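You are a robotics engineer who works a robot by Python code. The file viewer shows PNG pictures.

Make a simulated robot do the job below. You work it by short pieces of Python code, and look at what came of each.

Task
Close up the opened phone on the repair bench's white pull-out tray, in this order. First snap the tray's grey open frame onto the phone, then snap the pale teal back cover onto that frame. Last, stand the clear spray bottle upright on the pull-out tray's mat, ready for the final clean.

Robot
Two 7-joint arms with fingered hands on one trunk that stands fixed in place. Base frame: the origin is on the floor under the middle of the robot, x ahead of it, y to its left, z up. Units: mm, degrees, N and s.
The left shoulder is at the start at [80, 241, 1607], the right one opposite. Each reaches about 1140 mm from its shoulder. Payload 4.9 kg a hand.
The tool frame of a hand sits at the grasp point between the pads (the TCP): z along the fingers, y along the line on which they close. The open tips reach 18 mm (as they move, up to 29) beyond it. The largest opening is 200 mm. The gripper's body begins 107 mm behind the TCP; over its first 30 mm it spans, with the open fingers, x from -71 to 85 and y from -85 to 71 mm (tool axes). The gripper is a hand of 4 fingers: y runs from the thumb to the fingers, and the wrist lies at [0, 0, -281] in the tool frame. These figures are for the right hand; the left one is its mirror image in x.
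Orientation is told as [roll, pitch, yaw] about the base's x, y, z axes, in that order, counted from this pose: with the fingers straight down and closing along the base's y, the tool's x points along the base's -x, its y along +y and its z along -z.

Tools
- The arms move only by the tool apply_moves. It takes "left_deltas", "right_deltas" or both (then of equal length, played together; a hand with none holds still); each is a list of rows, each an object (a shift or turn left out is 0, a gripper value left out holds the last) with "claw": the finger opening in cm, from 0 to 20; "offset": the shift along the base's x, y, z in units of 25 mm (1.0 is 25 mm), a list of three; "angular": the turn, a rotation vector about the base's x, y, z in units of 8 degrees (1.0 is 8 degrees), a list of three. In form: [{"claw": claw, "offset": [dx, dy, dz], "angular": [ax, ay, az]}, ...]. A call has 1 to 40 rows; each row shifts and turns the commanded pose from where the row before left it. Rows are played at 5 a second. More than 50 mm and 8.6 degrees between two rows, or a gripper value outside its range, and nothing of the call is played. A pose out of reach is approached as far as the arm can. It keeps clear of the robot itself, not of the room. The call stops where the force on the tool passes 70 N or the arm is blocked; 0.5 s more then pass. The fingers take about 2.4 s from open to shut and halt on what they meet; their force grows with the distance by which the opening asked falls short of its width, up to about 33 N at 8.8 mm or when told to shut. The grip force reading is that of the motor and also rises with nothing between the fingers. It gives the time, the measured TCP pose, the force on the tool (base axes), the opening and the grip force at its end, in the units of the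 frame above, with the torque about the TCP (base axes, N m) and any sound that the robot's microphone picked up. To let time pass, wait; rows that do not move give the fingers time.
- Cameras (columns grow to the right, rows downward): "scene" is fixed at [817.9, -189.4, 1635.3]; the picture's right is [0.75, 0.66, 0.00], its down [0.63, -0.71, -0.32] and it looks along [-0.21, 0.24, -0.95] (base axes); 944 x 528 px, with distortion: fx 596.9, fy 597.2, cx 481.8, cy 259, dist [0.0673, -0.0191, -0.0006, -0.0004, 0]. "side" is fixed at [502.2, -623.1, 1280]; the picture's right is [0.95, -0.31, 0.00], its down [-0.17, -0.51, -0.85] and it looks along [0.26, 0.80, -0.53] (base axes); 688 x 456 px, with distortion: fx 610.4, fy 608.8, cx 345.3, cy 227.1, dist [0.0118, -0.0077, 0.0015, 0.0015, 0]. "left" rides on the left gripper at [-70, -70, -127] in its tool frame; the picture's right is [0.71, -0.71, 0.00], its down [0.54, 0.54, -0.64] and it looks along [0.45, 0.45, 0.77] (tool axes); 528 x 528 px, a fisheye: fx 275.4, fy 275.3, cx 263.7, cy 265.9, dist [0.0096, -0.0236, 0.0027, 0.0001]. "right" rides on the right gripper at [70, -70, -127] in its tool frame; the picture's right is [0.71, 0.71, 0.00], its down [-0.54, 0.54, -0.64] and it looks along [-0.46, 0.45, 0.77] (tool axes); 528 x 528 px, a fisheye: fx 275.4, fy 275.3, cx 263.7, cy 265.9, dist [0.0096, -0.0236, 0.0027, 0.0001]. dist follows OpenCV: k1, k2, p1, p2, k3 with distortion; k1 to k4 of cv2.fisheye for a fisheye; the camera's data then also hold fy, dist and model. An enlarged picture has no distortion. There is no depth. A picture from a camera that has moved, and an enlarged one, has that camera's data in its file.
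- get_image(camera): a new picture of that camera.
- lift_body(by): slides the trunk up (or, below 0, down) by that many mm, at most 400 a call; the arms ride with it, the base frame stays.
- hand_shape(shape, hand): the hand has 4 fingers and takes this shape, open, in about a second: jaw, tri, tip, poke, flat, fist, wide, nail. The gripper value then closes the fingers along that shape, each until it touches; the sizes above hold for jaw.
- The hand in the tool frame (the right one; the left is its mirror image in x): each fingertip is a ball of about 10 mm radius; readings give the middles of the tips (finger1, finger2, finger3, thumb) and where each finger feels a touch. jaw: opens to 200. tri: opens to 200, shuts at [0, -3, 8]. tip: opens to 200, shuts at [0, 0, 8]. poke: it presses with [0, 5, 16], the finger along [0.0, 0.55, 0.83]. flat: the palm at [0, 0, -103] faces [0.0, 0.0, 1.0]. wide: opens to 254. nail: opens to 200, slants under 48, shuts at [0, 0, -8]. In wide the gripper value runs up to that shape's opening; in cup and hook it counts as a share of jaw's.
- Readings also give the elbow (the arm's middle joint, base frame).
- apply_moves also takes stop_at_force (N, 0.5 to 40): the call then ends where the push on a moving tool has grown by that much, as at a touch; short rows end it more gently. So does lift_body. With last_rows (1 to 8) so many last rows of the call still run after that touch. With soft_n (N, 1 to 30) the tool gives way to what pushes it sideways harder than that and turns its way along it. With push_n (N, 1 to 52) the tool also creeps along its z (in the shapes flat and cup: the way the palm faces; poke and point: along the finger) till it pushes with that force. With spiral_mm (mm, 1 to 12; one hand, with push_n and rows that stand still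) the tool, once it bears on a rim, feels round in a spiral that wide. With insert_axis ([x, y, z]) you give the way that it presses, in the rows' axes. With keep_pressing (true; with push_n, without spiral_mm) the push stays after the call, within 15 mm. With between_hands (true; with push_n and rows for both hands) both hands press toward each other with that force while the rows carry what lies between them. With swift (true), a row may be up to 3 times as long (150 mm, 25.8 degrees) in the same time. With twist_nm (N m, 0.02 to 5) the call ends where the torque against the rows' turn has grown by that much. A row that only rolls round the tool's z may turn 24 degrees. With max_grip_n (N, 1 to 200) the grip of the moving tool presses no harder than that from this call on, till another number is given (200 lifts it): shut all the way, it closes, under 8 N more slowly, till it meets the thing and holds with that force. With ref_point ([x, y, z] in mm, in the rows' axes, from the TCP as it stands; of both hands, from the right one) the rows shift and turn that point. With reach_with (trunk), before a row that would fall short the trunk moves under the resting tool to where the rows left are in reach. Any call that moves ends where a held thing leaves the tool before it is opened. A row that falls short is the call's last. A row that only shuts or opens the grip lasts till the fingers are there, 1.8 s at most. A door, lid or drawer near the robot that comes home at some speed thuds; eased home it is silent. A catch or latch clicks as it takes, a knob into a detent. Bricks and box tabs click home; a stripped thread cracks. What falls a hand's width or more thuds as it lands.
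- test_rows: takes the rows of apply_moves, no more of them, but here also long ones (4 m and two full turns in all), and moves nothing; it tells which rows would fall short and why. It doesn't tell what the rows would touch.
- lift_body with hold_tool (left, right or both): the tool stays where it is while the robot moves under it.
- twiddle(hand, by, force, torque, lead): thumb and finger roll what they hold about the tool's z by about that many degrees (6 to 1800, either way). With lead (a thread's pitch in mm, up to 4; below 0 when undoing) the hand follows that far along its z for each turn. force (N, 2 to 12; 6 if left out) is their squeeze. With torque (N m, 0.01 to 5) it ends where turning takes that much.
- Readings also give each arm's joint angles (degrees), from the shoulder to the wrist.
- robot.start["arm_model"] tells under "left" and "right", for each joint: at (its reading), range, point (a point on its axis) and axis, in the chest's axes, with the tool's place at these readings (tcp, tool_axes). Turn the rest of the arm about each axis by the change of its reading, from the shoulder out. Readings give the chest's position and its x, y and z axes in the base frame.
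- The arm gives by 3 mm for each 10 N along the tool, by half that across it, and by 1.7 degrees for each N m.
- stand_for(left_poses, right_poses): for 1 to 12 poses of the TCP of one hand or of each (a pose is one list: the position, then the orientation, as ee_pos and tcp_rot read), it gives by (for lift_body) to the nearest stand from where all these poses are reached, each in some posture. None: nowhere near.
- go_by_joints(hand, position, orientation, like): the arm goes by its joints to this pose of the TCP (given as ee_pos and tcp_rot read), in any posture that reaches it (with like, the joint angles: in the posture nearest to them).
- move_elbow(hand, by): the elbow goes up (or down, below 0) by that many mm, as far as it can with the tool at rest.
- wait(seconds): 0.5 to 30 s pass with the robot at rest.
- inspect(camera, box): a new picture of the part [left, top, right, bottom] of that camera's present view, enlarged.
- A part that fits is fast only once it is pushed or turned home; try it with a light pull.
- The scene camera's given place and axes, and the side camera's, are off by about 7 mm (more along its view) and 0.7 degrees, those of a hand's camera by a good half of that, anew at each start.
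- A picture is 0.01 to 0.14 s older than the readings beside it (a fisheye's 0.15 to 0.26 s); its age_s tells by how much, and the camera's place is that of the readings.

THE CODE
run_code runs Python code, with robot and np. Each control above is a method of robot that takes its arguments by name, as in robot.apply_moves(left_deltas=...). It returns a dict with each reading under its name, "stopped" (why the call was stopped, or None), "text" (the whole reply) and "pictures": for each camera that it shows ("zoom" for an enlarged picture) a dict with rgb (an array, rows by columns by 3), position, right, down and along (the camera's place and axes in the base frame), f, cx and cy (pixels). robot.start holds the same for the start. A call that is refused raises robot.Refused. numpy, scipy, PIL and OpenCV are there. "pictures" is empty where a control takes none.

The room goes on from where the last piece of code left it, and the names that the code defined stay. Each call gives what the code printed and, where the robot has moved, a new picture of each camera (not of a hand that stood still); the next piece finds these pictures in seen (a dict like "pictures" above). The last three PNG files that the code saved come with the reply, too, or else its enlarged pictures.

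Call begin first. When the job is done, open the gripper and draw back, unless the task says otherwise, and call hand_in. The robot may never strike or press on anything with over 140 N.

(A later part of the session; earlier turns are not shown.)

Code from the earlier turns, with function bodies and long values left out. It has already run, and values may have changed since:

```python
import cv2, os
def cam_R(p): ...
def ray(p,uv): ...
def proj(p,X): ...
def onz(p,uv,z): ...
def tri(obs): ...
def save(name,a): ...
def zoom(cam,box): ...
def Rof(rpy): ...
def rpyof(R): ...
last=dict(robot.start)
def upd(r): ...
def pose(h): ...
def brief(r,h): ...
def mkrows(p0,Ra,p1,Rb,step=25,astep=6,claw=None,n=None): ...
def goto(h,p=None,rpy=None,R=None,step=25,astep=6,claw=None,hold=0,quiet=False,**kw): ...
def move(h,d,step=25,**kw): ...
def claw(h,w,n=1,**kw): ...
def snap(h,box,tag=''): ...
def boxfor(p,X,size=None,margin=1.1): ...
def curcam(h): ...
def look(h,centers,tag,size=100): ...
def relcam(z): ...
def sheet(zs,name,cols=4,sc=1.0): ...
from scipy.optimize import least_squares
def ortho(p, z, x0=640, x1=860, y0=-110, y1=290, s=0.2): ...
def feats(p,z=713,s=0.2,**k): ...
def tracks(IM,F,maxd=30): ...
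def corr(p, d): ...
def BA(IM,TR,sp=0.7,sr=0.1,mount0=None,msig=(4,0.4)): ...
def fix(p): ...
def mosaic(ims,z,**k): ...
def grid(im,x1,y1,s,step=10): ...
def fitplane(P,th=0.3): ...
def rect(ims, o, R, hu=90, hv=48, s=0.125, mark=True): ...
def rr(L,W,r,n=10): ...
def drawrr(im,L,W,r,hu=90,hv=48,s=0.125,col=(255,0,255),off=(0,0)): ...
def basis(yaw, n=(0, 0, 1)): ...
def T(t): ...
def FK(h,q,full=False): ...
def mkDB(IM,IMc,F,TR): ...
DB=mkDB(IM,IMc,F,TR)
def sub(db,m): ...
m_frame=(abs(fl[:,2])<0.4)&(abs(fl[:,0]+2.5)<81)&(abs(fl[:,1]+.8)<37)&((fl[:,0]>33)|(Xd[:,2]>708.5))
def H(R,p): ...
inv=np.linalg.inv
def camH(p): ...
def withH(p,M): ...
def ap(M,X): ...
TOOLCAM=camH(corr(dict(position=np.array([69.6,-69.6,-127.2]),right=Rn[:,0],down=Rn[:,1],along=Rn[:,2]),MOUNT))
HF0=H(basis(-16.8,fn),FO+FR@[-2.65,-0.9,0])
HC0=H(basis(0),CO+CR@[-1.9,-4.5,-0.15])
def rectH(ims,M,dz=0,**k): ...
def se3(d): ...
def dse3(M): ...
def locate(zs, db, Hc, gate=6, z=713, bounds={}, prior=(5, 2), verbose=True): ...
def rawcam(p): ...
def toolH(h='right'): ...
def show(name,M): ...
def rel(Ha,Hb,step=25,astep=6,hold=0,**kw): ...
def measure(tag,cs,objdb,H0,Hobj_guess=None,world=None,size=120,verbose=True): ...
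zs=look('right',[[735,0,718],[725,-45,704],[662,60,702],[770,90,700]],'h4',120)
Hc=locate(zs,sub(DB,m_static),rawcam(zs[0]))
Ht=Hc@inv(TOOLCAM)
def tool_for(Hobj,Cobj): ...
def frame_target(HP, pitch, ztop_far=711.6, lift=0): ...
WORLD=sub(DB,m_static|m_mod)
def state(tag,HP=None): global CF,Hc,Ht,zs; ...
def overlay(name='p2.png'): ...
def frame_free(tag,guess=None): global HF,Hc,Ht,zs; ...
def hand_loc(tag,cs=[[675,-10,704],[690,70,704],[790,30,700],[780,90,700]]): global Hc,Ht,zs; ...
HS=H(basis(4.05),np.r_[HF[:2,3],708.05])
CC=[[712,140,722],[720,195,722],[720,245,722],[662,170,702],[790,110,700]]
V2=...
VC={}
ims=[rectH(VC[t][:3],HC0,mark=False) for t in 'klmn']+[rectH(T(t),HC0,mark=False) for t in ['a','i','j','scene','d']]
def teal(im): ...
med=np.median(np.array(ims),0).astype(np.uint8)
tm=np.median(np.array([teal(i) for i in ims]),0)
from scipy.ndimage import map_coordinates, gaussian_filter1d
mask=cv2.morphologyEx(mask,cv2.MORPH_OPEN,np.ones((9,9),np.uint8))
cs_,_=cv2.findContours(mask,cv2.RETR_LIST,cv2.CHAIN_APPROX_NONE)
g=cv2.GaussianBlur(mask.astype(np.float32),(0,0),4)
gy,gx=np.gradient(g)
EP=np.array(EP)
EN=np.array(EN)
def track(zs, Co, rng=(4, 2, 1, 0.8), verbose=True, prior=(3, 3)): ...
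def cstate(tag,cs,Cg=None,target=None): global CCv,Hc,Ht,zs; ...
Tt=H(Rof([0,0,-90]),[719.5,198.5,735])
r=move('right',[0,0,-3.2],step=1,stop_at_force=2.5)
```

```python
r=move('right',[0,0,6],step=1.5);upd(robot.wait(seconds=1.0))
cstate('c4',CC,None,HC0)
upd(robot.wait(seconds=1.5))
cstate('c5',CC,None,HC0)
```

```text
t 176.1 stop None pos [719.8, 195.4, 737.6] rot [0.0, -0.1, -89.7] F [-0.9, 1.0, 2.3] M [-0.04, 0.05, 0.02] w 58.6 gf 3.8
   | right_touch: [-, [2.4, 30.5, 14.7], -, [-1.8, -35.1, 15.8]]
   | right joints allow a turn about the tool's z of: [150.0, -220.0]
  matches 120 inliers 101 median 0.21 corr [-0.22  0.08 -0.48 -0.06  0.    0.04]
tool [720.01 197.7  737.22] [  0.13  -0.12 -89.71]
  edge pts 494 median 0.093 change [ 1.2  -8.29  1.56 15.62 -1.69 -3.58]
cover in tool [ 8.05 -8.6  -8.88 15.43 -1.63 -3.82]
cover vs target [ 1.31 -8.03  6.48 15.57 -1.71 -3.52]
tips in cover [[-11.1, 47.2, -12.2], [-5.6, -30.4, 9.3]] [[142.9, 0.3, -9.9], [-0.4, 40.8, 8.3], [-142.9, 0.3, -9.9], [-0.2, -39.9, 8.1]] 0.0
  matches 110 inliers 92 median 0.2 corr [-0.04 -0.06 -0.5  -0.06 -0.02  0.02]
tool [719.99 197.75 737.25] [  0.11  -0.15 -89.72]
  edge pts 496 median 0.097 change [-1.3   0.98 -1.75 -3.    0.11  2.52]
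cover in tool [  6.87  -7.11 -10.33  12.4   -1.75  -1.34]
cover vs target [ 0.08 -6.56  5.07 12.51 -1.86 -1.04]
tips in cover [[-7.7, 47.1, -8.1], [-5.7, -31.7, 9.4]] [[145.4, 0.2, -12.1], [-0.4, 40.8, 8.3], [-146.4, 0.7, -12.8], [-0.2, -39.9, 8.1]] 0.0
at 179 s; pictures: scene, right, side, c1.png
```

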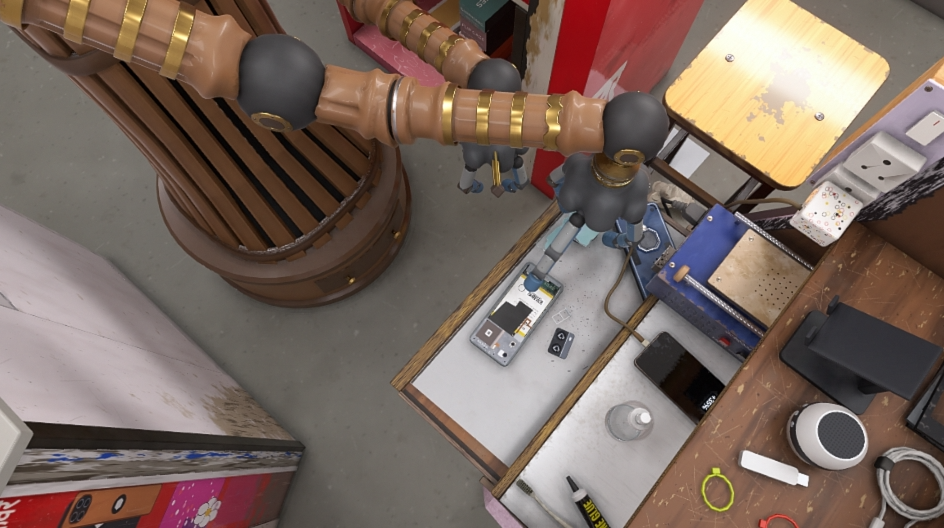

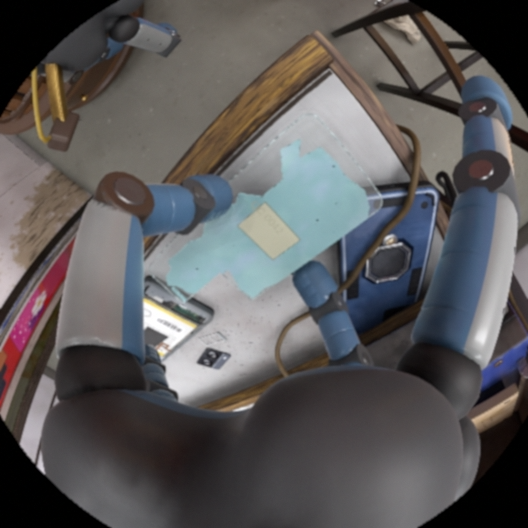

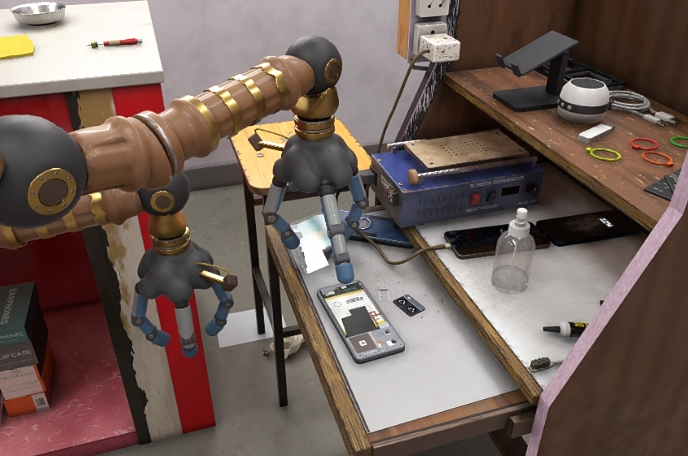

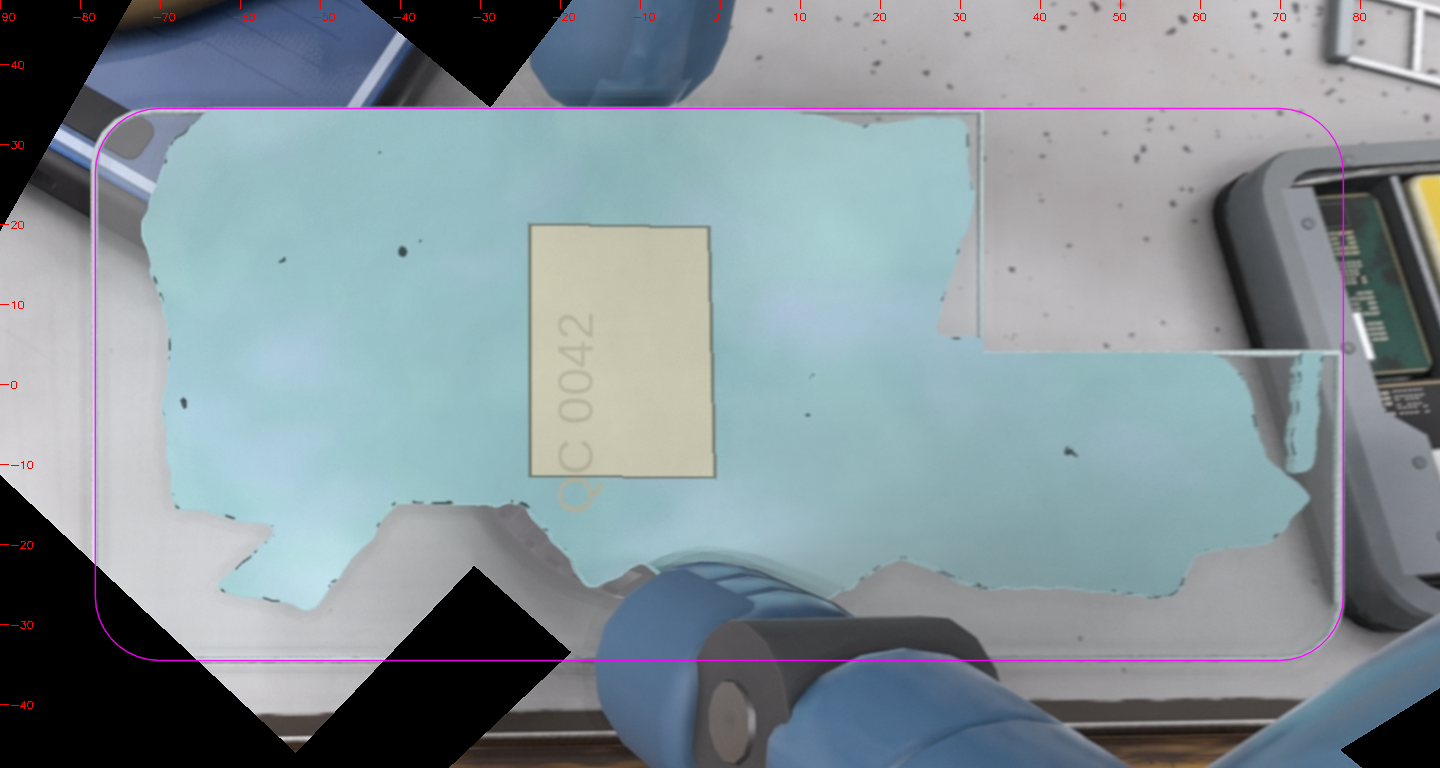

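```python
r=move('right',[0,0,8],step=0.8);upd(robot.wait(seconds=0.5))
r=move('right',[0,0,8],step=2)
claw('right',82,2)
g=HC0@se3(np.array([0,-6,0,0,0,-1.]))
cstate('c6',CC,g,HC0)
CCv=track(zs,CCv);HC1=Hc@CCv;print(dse3(inv(HC0)@HC1))
zz=zoom('side',[260,190,380,290]);save('s.png',zz['rgb'])
```

```text
t 179.9 stop stopped in row 2 (right hand): the held thing left the tool; the commanded pose is now the measured one pos [720.0, 195.4, 737.2] rot [0.1, -0.1, -89.7] F [-0.8, -0.3, 0.7] M [-0.01, 0.05, -0.03] w 62.6 gf 0.1
   | right joints allow a turn about the tool's z of: [150.0, -220.0]
   | stopped in row 2 (right hand): the held thing left the tool; the commanded pose is now the measured one
t 181.9 stop None pos [720.8, 194.8, 744.6] rot [0.1, -0.1, -89.7] F [0.3, -0.4, -0.5] M [-0.01, -0.02, 0.04] w 63.3 gf 0.1
   | right joints allow a turn about the tool's z of: [150.0, -220.0]
t 182.9 stop None pos [720.9, 194.8, 745.1] rot [0.1, -0.1, -89.7] F [-0.7, 0.0, 0.0] M [0.01, 0.01, -0.02] w 81.3 gf 0.1
   | left_mean force: [-0.1, -0.06, 0.43]
   | right_mean force: [-0.1, 0.17, -0.13]
   | right joints allow a turn about the tool's z of: [150.0, -220.0]
  matches 115 inliers 98 median 0.2 corr [-0.35 -0.13  0.59  0.1  -0.02 -0.07]
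tool [720.17 197.74 744.73] [  0.17  -0.12 -89.72]
  edge pts 484 median 0.09 change [ 0.93 -0.41 -0.25  0.19 -0.02 -1.56]
cover in tool [  7.67  -7.2  -23.13   0.02   0.09  -2.84]
cover vs target [ 0.92 -6.43 -0.25  0.19 -0.02 -2.56]
tips in cover [[-10.4, 56.7, 15.5], [-6.3, -43.8, 16.0]] [[145.4, 0.2, -12.1], [-0.1, 49.9, 7.6], [-146.4, 0.7, -12.8], [0.8, -50.6, 7.1]] 0.1
  edge pts 484 median 0.09 change [-0.   -0.    0.01 -0.    0.    0.  ]
[ 0.92 -6.43 -0.24  0.19 -0.02 -2.56]
at 183 s; pictures: scene, right, side, c1.png, s.png
```

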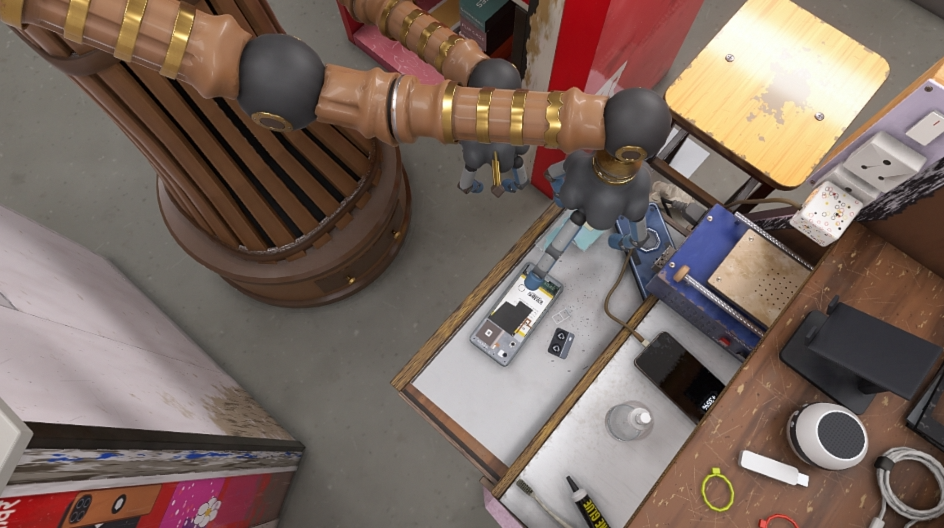

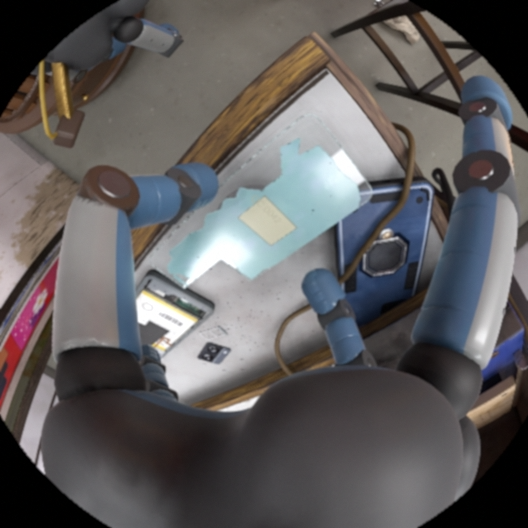

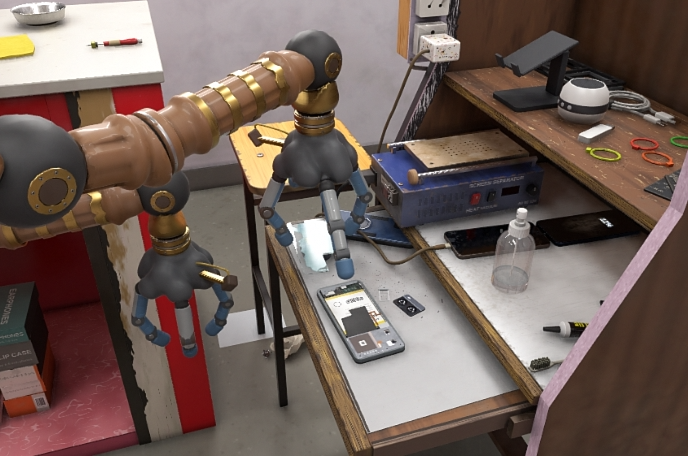

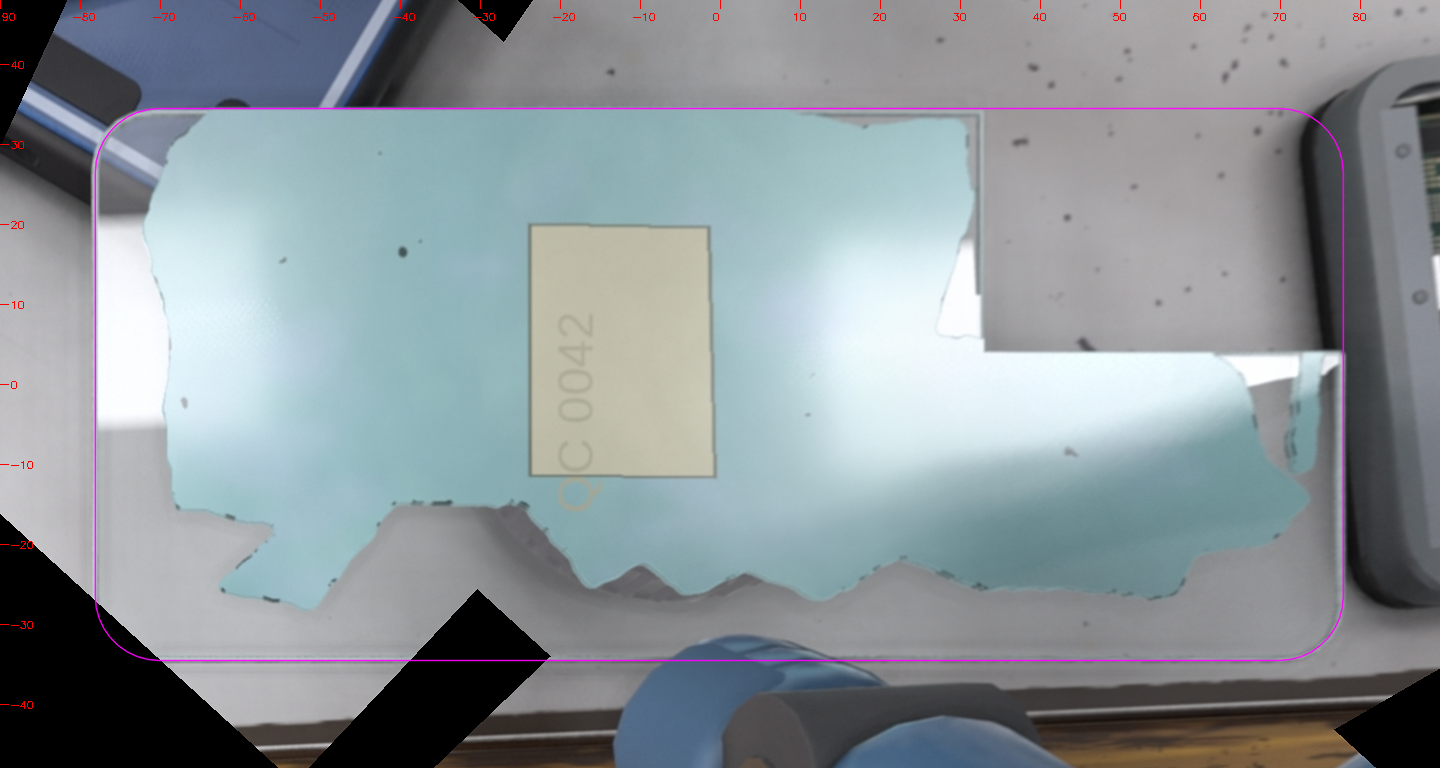

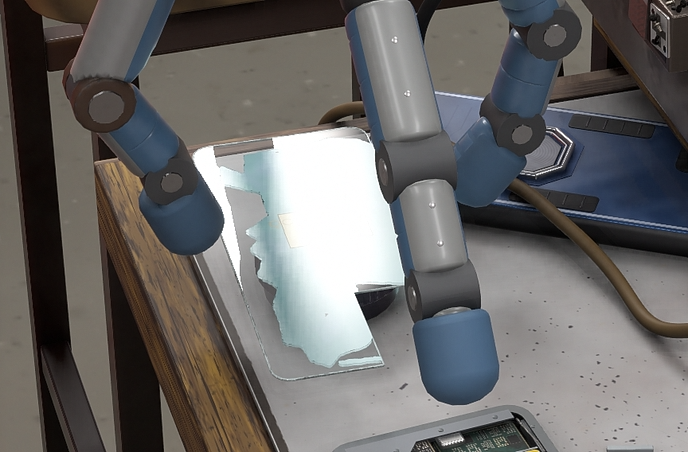

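```python
yaw1=np.degrees(np.arctan2(HC1[1,1],HC1[0,1]));print(yaw1)
pg=ap(HC1,[-7.5,0,0]);pg[2]=721.75+7.7
Tg=H(Rof([0,0,-90+yaw1]),pg);T1=Tg.copy();T1[2,3]=Ht[2,3]
rel(Ht,T1,step=4,astep=2)
r=move('right',[0,0,Tg[2,3]-Ht[2,3]+1.0],step=2,stop_at_force=2.5);upd(robot.wait(seconds=0.5))
cstate('c7',CC,HC1,HC1)
```

```text
-2.5602700399662033
t 183.7 stop None pos [713.4, 196.0, 745.9] rot [0.1, -0.2, -92.6] F [0.0, 0.4, 0.6] M [0.01, -0.05, 0.02] w 81.3 gf 0.0
   | right joints allow a turn about the tool's z of: [150.0, -220.0]
t 185.7 stop None pos [714.3, 196.7, 730.4] rot [0.1, -0.2, -92.5] F [0.1, -0.1, 0.3] M [0.01, 0.0, -0.02] w 81.3 gf 0.1
   | right joints allow a turn about the tool's z of: [150.0, -220.0]
  matches 138 inliers 122 median 0.32 corr [ 0.05  0.53 -0.28  0.08 -0.13 -0.  ]
tool [713.45 197.12 731.21] [ -0.01  -0.22 -92.5 ]
  edge pts 488 median 0.09 change [-0.    0.03  0.12 -0.04 -0.04  0.01]
cover in tool [ 7.11 -0.03 -9.52  0.16  0.16 -0.05]
cover vs target [-0.    0.03  0.12 -0.04 -0.04  0.01]
tips in cover [[-7.1, 49.9, 1.8], [-7.9, -50.6, 2.5]] [[145.4, 0.2, -12.1], [-0.1, 49.9, 7.6], [-146.4, 0.7, -12.8], [0.8, -50.6, 7.1]] 0.1
at 186 s; pictures: scene, right, side, c1.png
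```

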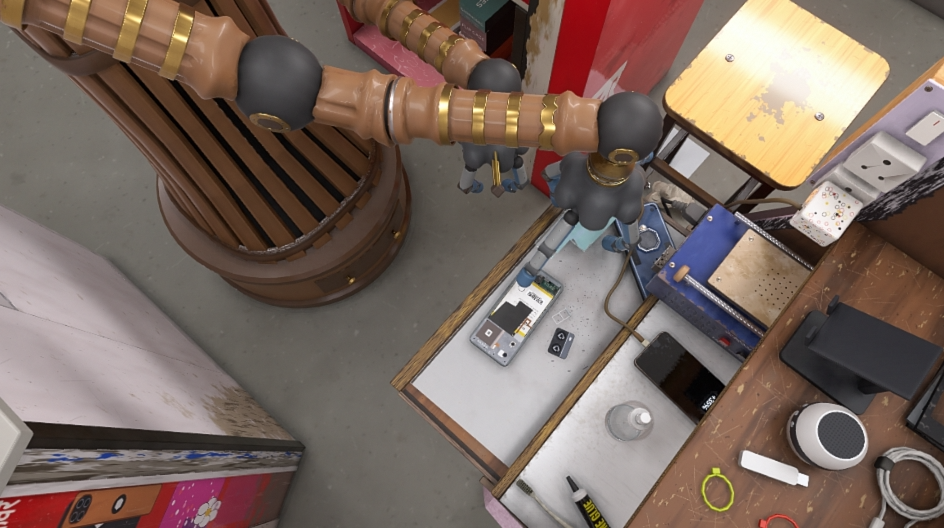

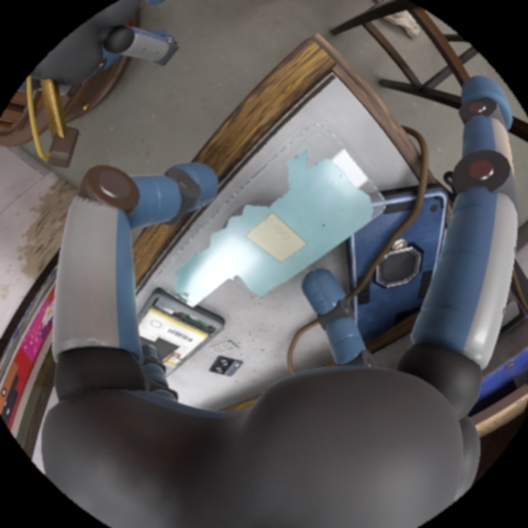

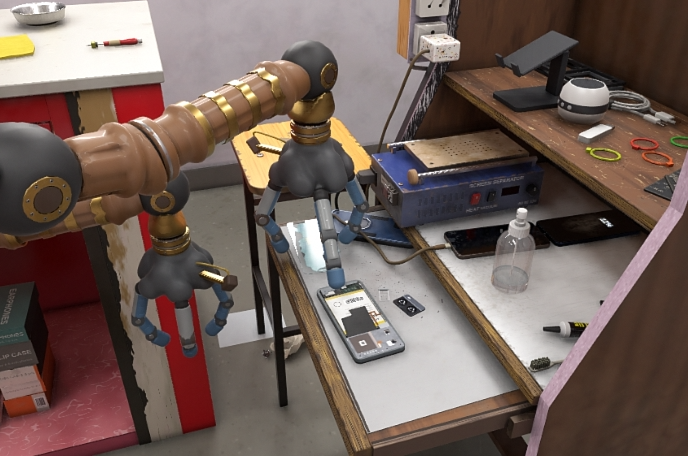

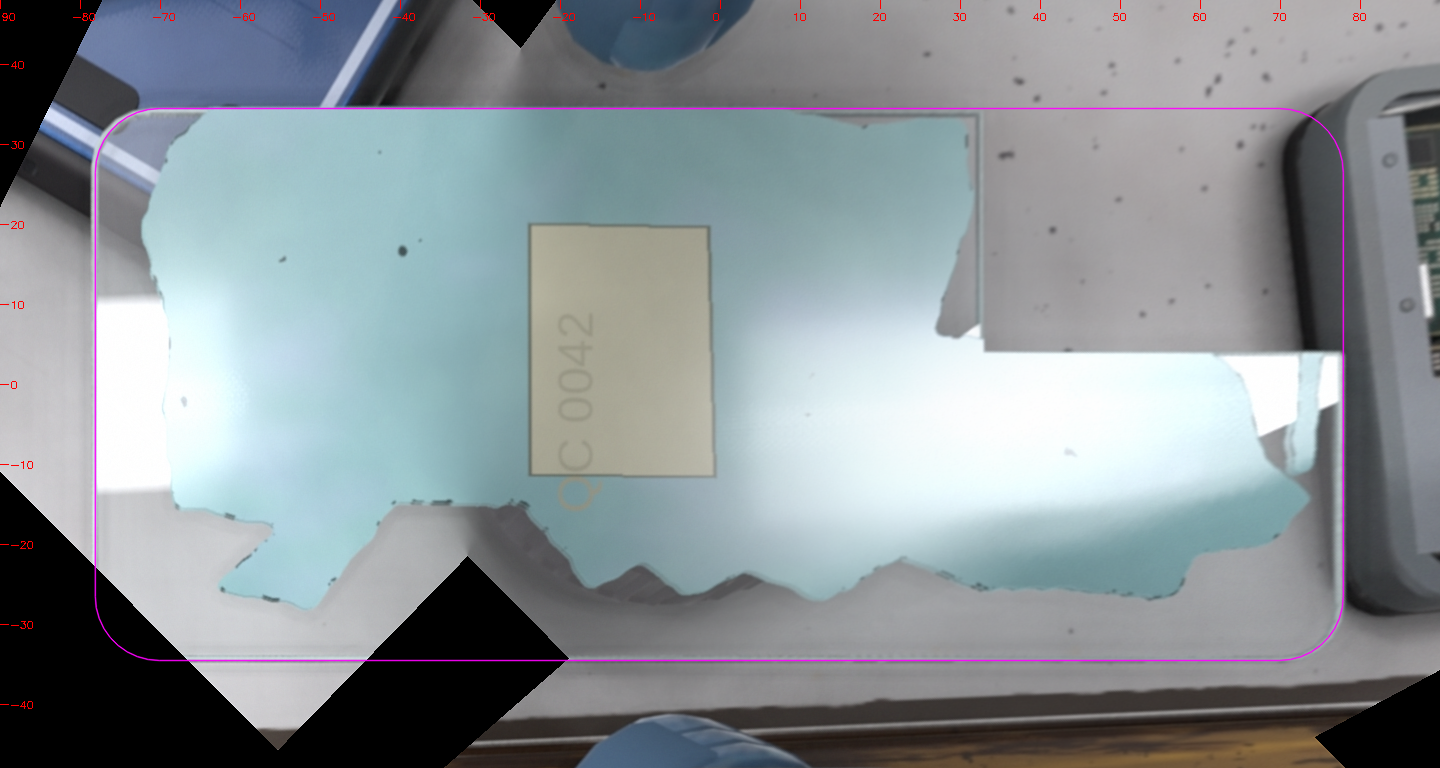

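```python
r=move('right',[0,0,-2.1],step=1.1);upd(robot.wait(seconds=0.5))
cstate('c8',CC,HC1,HC1)
zc_=-dse3(inv(H(np.diag([-1.,1,-1]),[0,0,0]))@TOOLCAM@CCv)[2]
if 6.7<zc_<8.2:
    claw('right',73,1)
    claw('right',69,1)
    claw('right',63,4,max_grip_n=7)
    upd(robot.wait(seconds=1.0))
    cstate('c9',CC,HC1,HC1)
    zz=zoom('side',[260,190,380,290]);save('s.png',zz['rgb'])
```

```text
t 186.9 stop None pos [713.3, 196.3, 729.6] rot [0.1, -0.2, -92.5] F [0.2, 0.5, 0.6] M [0.03, 0.0, 0.0] w 81.3 gf 0.2
   | right joints allow a turn about the tool's z of: [150.0, -220.0]
  matches 128 inliers 106 median 0.33 corr [ 0.83  0.48 -0.18  0.04 -0.03 -0.01]
tool [713.42 197.12 729.3 ] [  0.03  -0.26 -92.5 ]
  edge pts 493 median 0.089 change [-0.08  0.04  0.08  0.03 -0.08  0.02]
cover in tool [ 7.03 -0.   -7.64  0.19  0.17 -0.04]
cover vs target [-0.08  0.04  0.08  0.03 -0.08  0.02]
tips in cover [[-7.0, 49.9, -0.1], [-7.8, -50.6, 0.7]] [[145.4, 0.2, -12.1], [-0.1, 49.9, 7.6], [-146.4, 0.7, -12.8], [0.8, -50.6, 7.1]] 0.0
t 188.7 stop None pos [713.3, 196.2, 729.6] rot [0.1, -0.2, -92.5] F [1.5, -0.3, -0.6] M [-0.03, -0.01, 0.01] w 72.5 gf 0.0
   | left_mean force: [-0.18, -0.02, -0.09]
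   | right_mean force: [0.19, -0.11, -0.16]
   | right joints allow a turn about the tool's z of: [150.0, -220.0]
t 189.4 stop None pos [713.3, 196.2, 729.6] rot [0.1, -0.2, -92.5] F [0.6, -0.7, -0.1] M [0.03, 0.0, -0.02] w 68.4 gf 0.1
   | left_mean force: [-0.09, 0.02, 0.17]
   | right_mean force: [0.18, -0.19, -0.18]
   | right joints allow a turn about the tool's z of: [150.0, -220.0]
t 191.1 stop None pos [713.3, 196.2, 729.5] rot [0.1, -0.2, -92.5] F [0.2, 0.4, -0.4] M [0.0, -0.03, -0.02] w 66.1 gf 6.8
   | left_mean force: [0.01, 0.06, -0.21]
   | right_mean force: [-0.01, 0.17, -0.06]
   | right_touch: [-, [0.4, 34.0, 7.1], -, [1.3, -33.7, 7.8]]
   | right joints allow a turn about the tool's z of: [150.0, -220.0]
  matches 142 inliers 114 median 0.36 corr [ 0.54  0.47 -0.07  0.03  0.01  0.02]
tool [713.36 197.06 729.13] [  0.07  -0.23 -92.49]
  edge pts 483 median 0.095 change [-0.14 -0.57  0.63  0.52 -0.88 -0.04]
cover in tool [ 6.92 -0.56 -6.93  0.63 -0.67 -0.11]
cover vs target [-0.14 -0.57  0.63  0.52 -0.88 -0.04]
tips in cover [[-7.3, 41.6, -0.6], [-7.2, -41.9, -0.4]] [[125.5, 0.3, 3.3], [0.3, 41.1, 7.2], [-117.4, 0.1, 5.6], [0.4, -42.4, 7.9]] 6.9
at 192 s; pictures: scene, right, side, c1.png, s.png
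```

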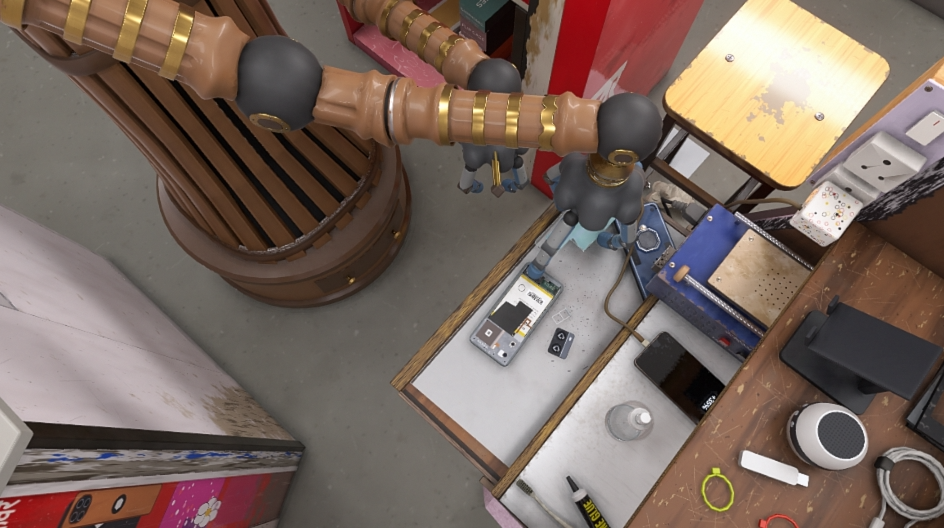

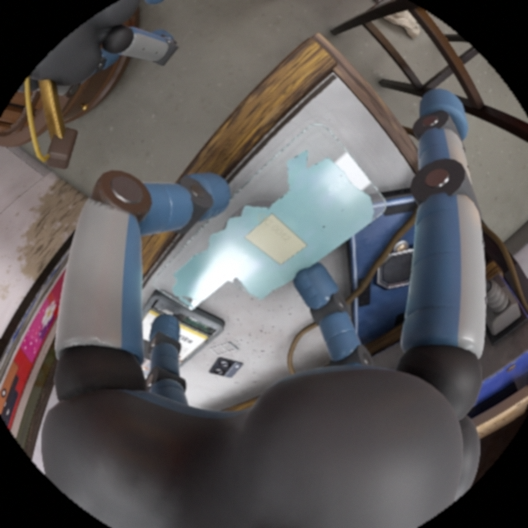

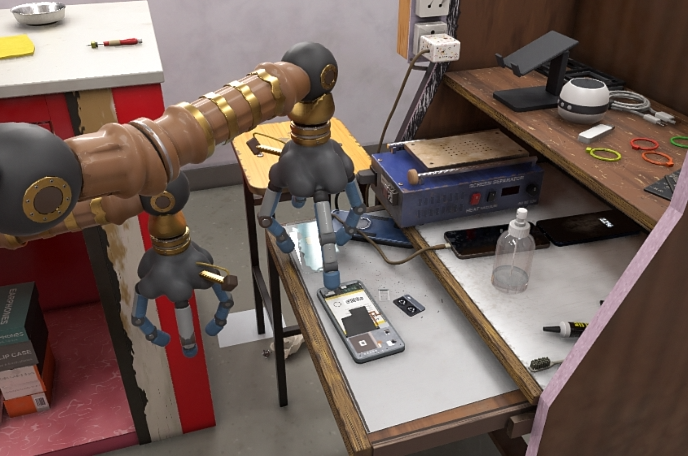

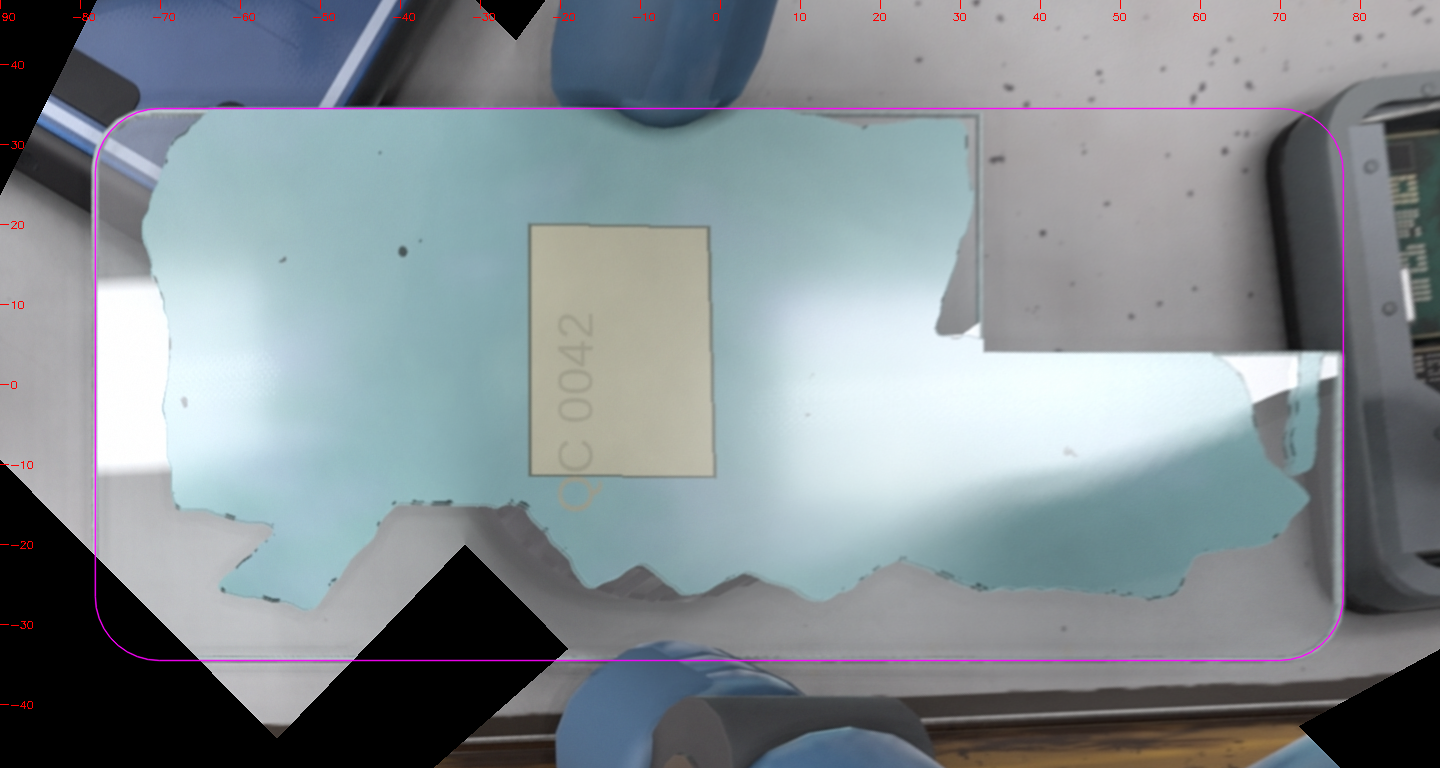

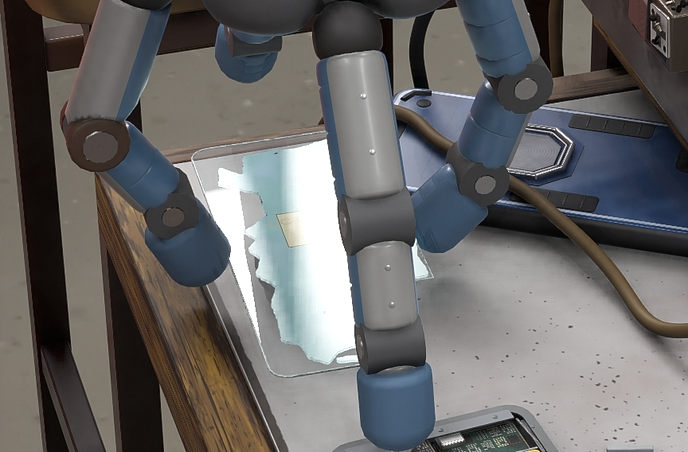

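```python
r=move('right',[0,0,3],step=1.5);upd(robot.wait(seconds=1.0))
cstate('c10',CC,None,HC1)
upd(robot.wait(seconds=3))
cstate('c11',CC,None,HC1)
```

```text
t 193.0 stop None pos [714.1, 195.7, 731.7] rot [0.1, -0.2, -92.5] F [-0.2, -0.8, -0.5] M [0.01, 0.03, -0.02] w 66.0 gf 7.0
   | right_touch: [-, [-0.2, 33.9, 6.8], -, [0.1, -34.6, 7.8]]
   | right joints allow a turn about the tool's z of: [150.0, -220.0]
  matches 121 inliers 100 median 0.19 corr [ 0.52  1.02 -0.19  0.06 -0.09 -0.06]
tool [713.28 196.89 731.98] [  0.04  -0.27 -92.5 ]
  edge pts 475 median 0.096 change [ 0.02 -0.02 -0.04 -0.04 -0.02 -0.01]
cover in tool [ 6.94 -0.58 -6.96  0.59 -0.69 -0.13]
cover vs target [ 0.06 -0.66  3.45  0.44 -0.94 -0.06]
tips in cover [[-7.3, 41.7, -0.6], [-7.3, -41.8, -0.4]] [[125.5, 0.3, 3.3], [0.3, 41.1, 7.2], [-117.4, 0.1, 5.6], [0.4, -42.4, 7.9]] 6.9
  matches 134 inliers 108 median 0.24 corr [ 0.51  1.   -0.18  0.06 -0.09 -0.06]
tool [713.27 196.89 731.96] [  0.04  -0.27 -92.49]
  edge pts 474 median 0.097 change [-0.01 -0.01  0.01 -0.02  0.   -0.01]
cover in tool [ 6.93 -0.59 -6.95  0.56 -0.69 -0.14]
cover vs target [ 0.06 -0.67  3.44  0.42 -0.94 -0.07]
tips in cover [[-7.3, 41.7, -0.6], [-7.2, -41.8, -0.4]] [[125.5, 0.3, 3.3], [0.3, 41.1, 7.2], [-117.4, 0.1, 5.6], [0.4, -42.4, 7.9]] 7.5
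at 197 s; pictures: scene, side, c1.png
```

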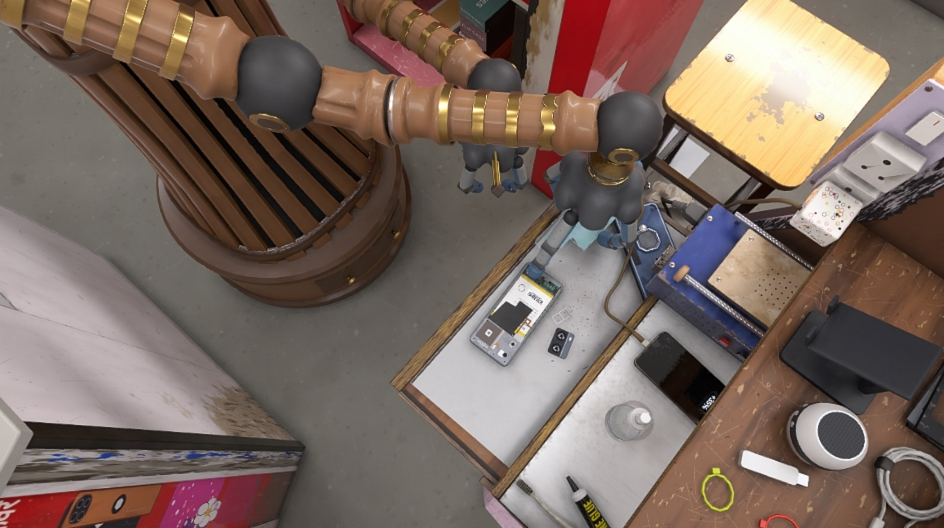

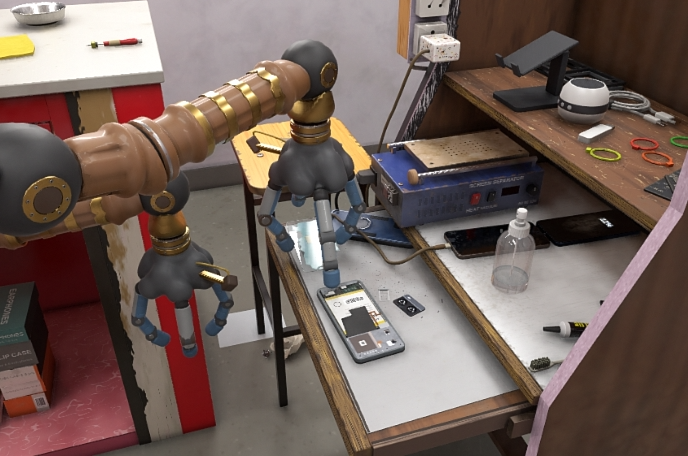

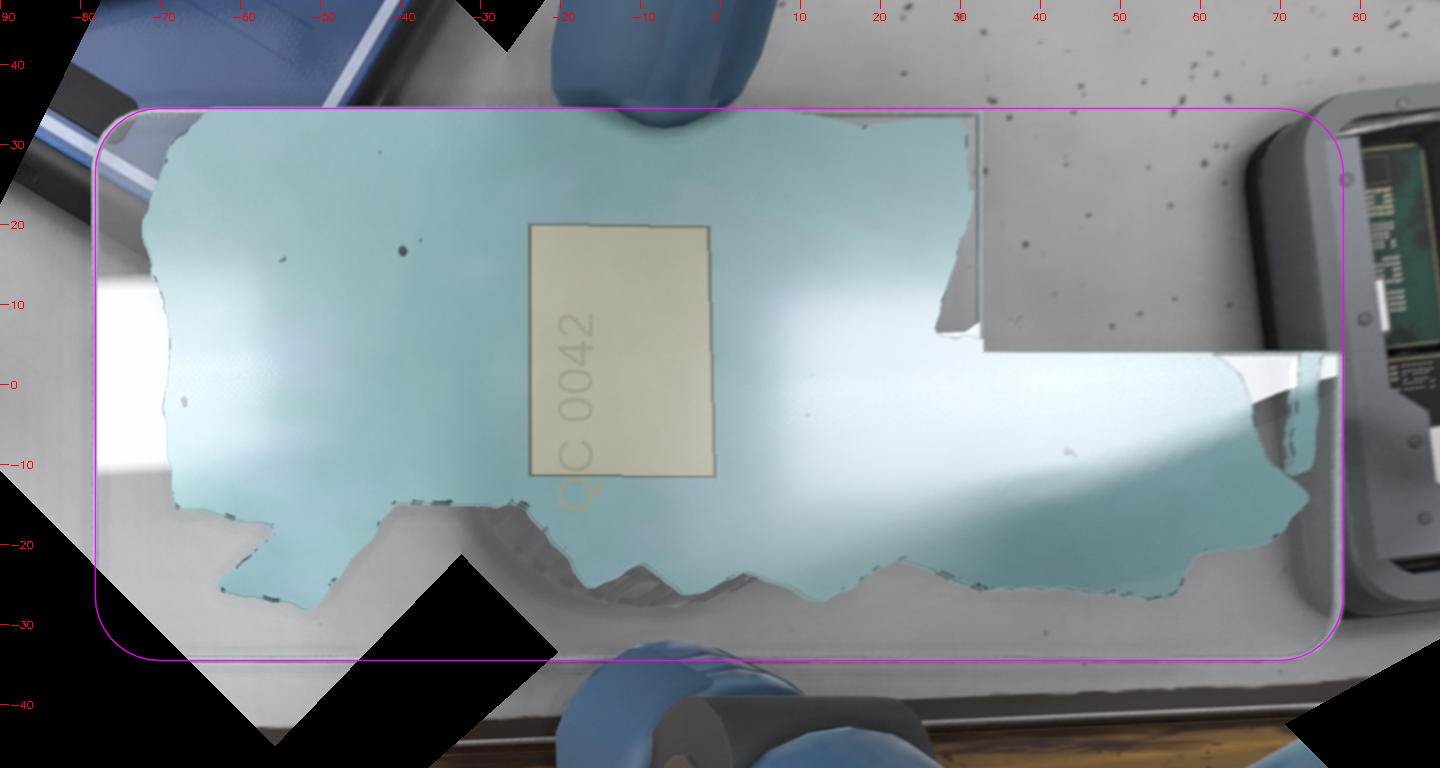

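```python
r=move('right',[0,0,18],step=4)
def cover_target(h): 
    M=HS@se3(np.array([0.15,0,h,0,0,0]));return M
Hn=Ht.copy();Hn[2,3]+=18
Tt=tool_for(cover_target(34),CCv);show('target',Tt)
rel(Hn,Tt,step=10,astep=2)
r=move('right',[0,0,-14],step=4);upd(robot.wait(seconds=0.5))
PC=[[730,-40,725],[727,15,725],[720,60,725],[665,20,702],[790,30,700]]
cstate('c12',PC,None,cover_target(0))
Hcf=locate(zs,sub(DB,m_frame),HF0@inv(HS)@Hc)
if Hcf is not None: print('frame vs HS',dse3(inv(HS)@Hc@inv(Hcf)@HF0))
save('p2.png',drawrr(rectH([withH(z,Hc) for z in zs],HS),162,73.4,9))
```

```text
t 198.2 stop None pos [712.9, 196.6, 749.0] rot [0.1, -0.2, -92.5] F [0.2, -0.8, -0.5] M [0.01, -0.05, -0.01] w 65.7 gf 7.0
   | right_touch: [-, [0.5, 34.6, 7.4], -, [0.0, -33.8, 8.2]]
   | right joints allow a turn about the tool's z of: [150.0, -220.0]
target [727.8   18.59 749.08] [ -0.56   0.69 -85.82]
t 202.3 stop None pos [726.6, 18.1, 751.0] rot [-0.4, 0.7, -86.1] F [0.2, 0.7, 0.2] M [0.03, 0.02, 0.01] w 63.6 gf 4.7
   | right_touch: [-, [0.1, 33.8, 8.1], -, [0.2, -34.3, 7.2]]
   | right joints allow a turn about the tool's z of: [180.0, -210.0]
t 203.6 stop None pos [728.2, 18.2, 736.4] rot [-0.4, 0.7, -86.1] F [-0.9, 0.4, 0.4] M [0.0, -0.06, -0.03] w 63.7 gf 5.5
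   | right_touch: [-, [-0.5, 34.7, 7.7], -, [-0.4, -34.0, 7.8]]
   | right joints allow a turn about the tool's z of: [180.0, -210.0]
  matches 44 inliers 38 median 0.24 corr [-1.5   0.24  0.13  0.03 -0.1  -0.03]
tool [727.68  19.09 736.47] [ -0.5    0.63 -86.19]
  edge pts 519 median 0.092 change [-0.04  0.04 -0.62 -0.71 -0.73  0.02]
cover in tool [ 6.9  -0.54 -7.57 -0.15 -1.41 -0.12]
cover vs target [-0.55 -0.09 20.77 -0.65 -0.78 -0.35]
tips in cover [[-7.2, 42.3, -0.2], [-7.2, -41.9, -0.3]] [[122.5, 0.4, 3.1], [0.2, 41.8, 8.1], [-124.5, 0.8, 2.8], [0.4, -42.4, 7.9]] 4.2
  matches 25 inliers 24 median 0.22 corr [-0.08  0.04  0.29  0.03  0.05  0.12]
frame vs HS [ 0.01 -0.19  0.26 -0.06 -0.1   0.06]
at 204 s; pictures: scene, right, side, c1.png, p2.png
```

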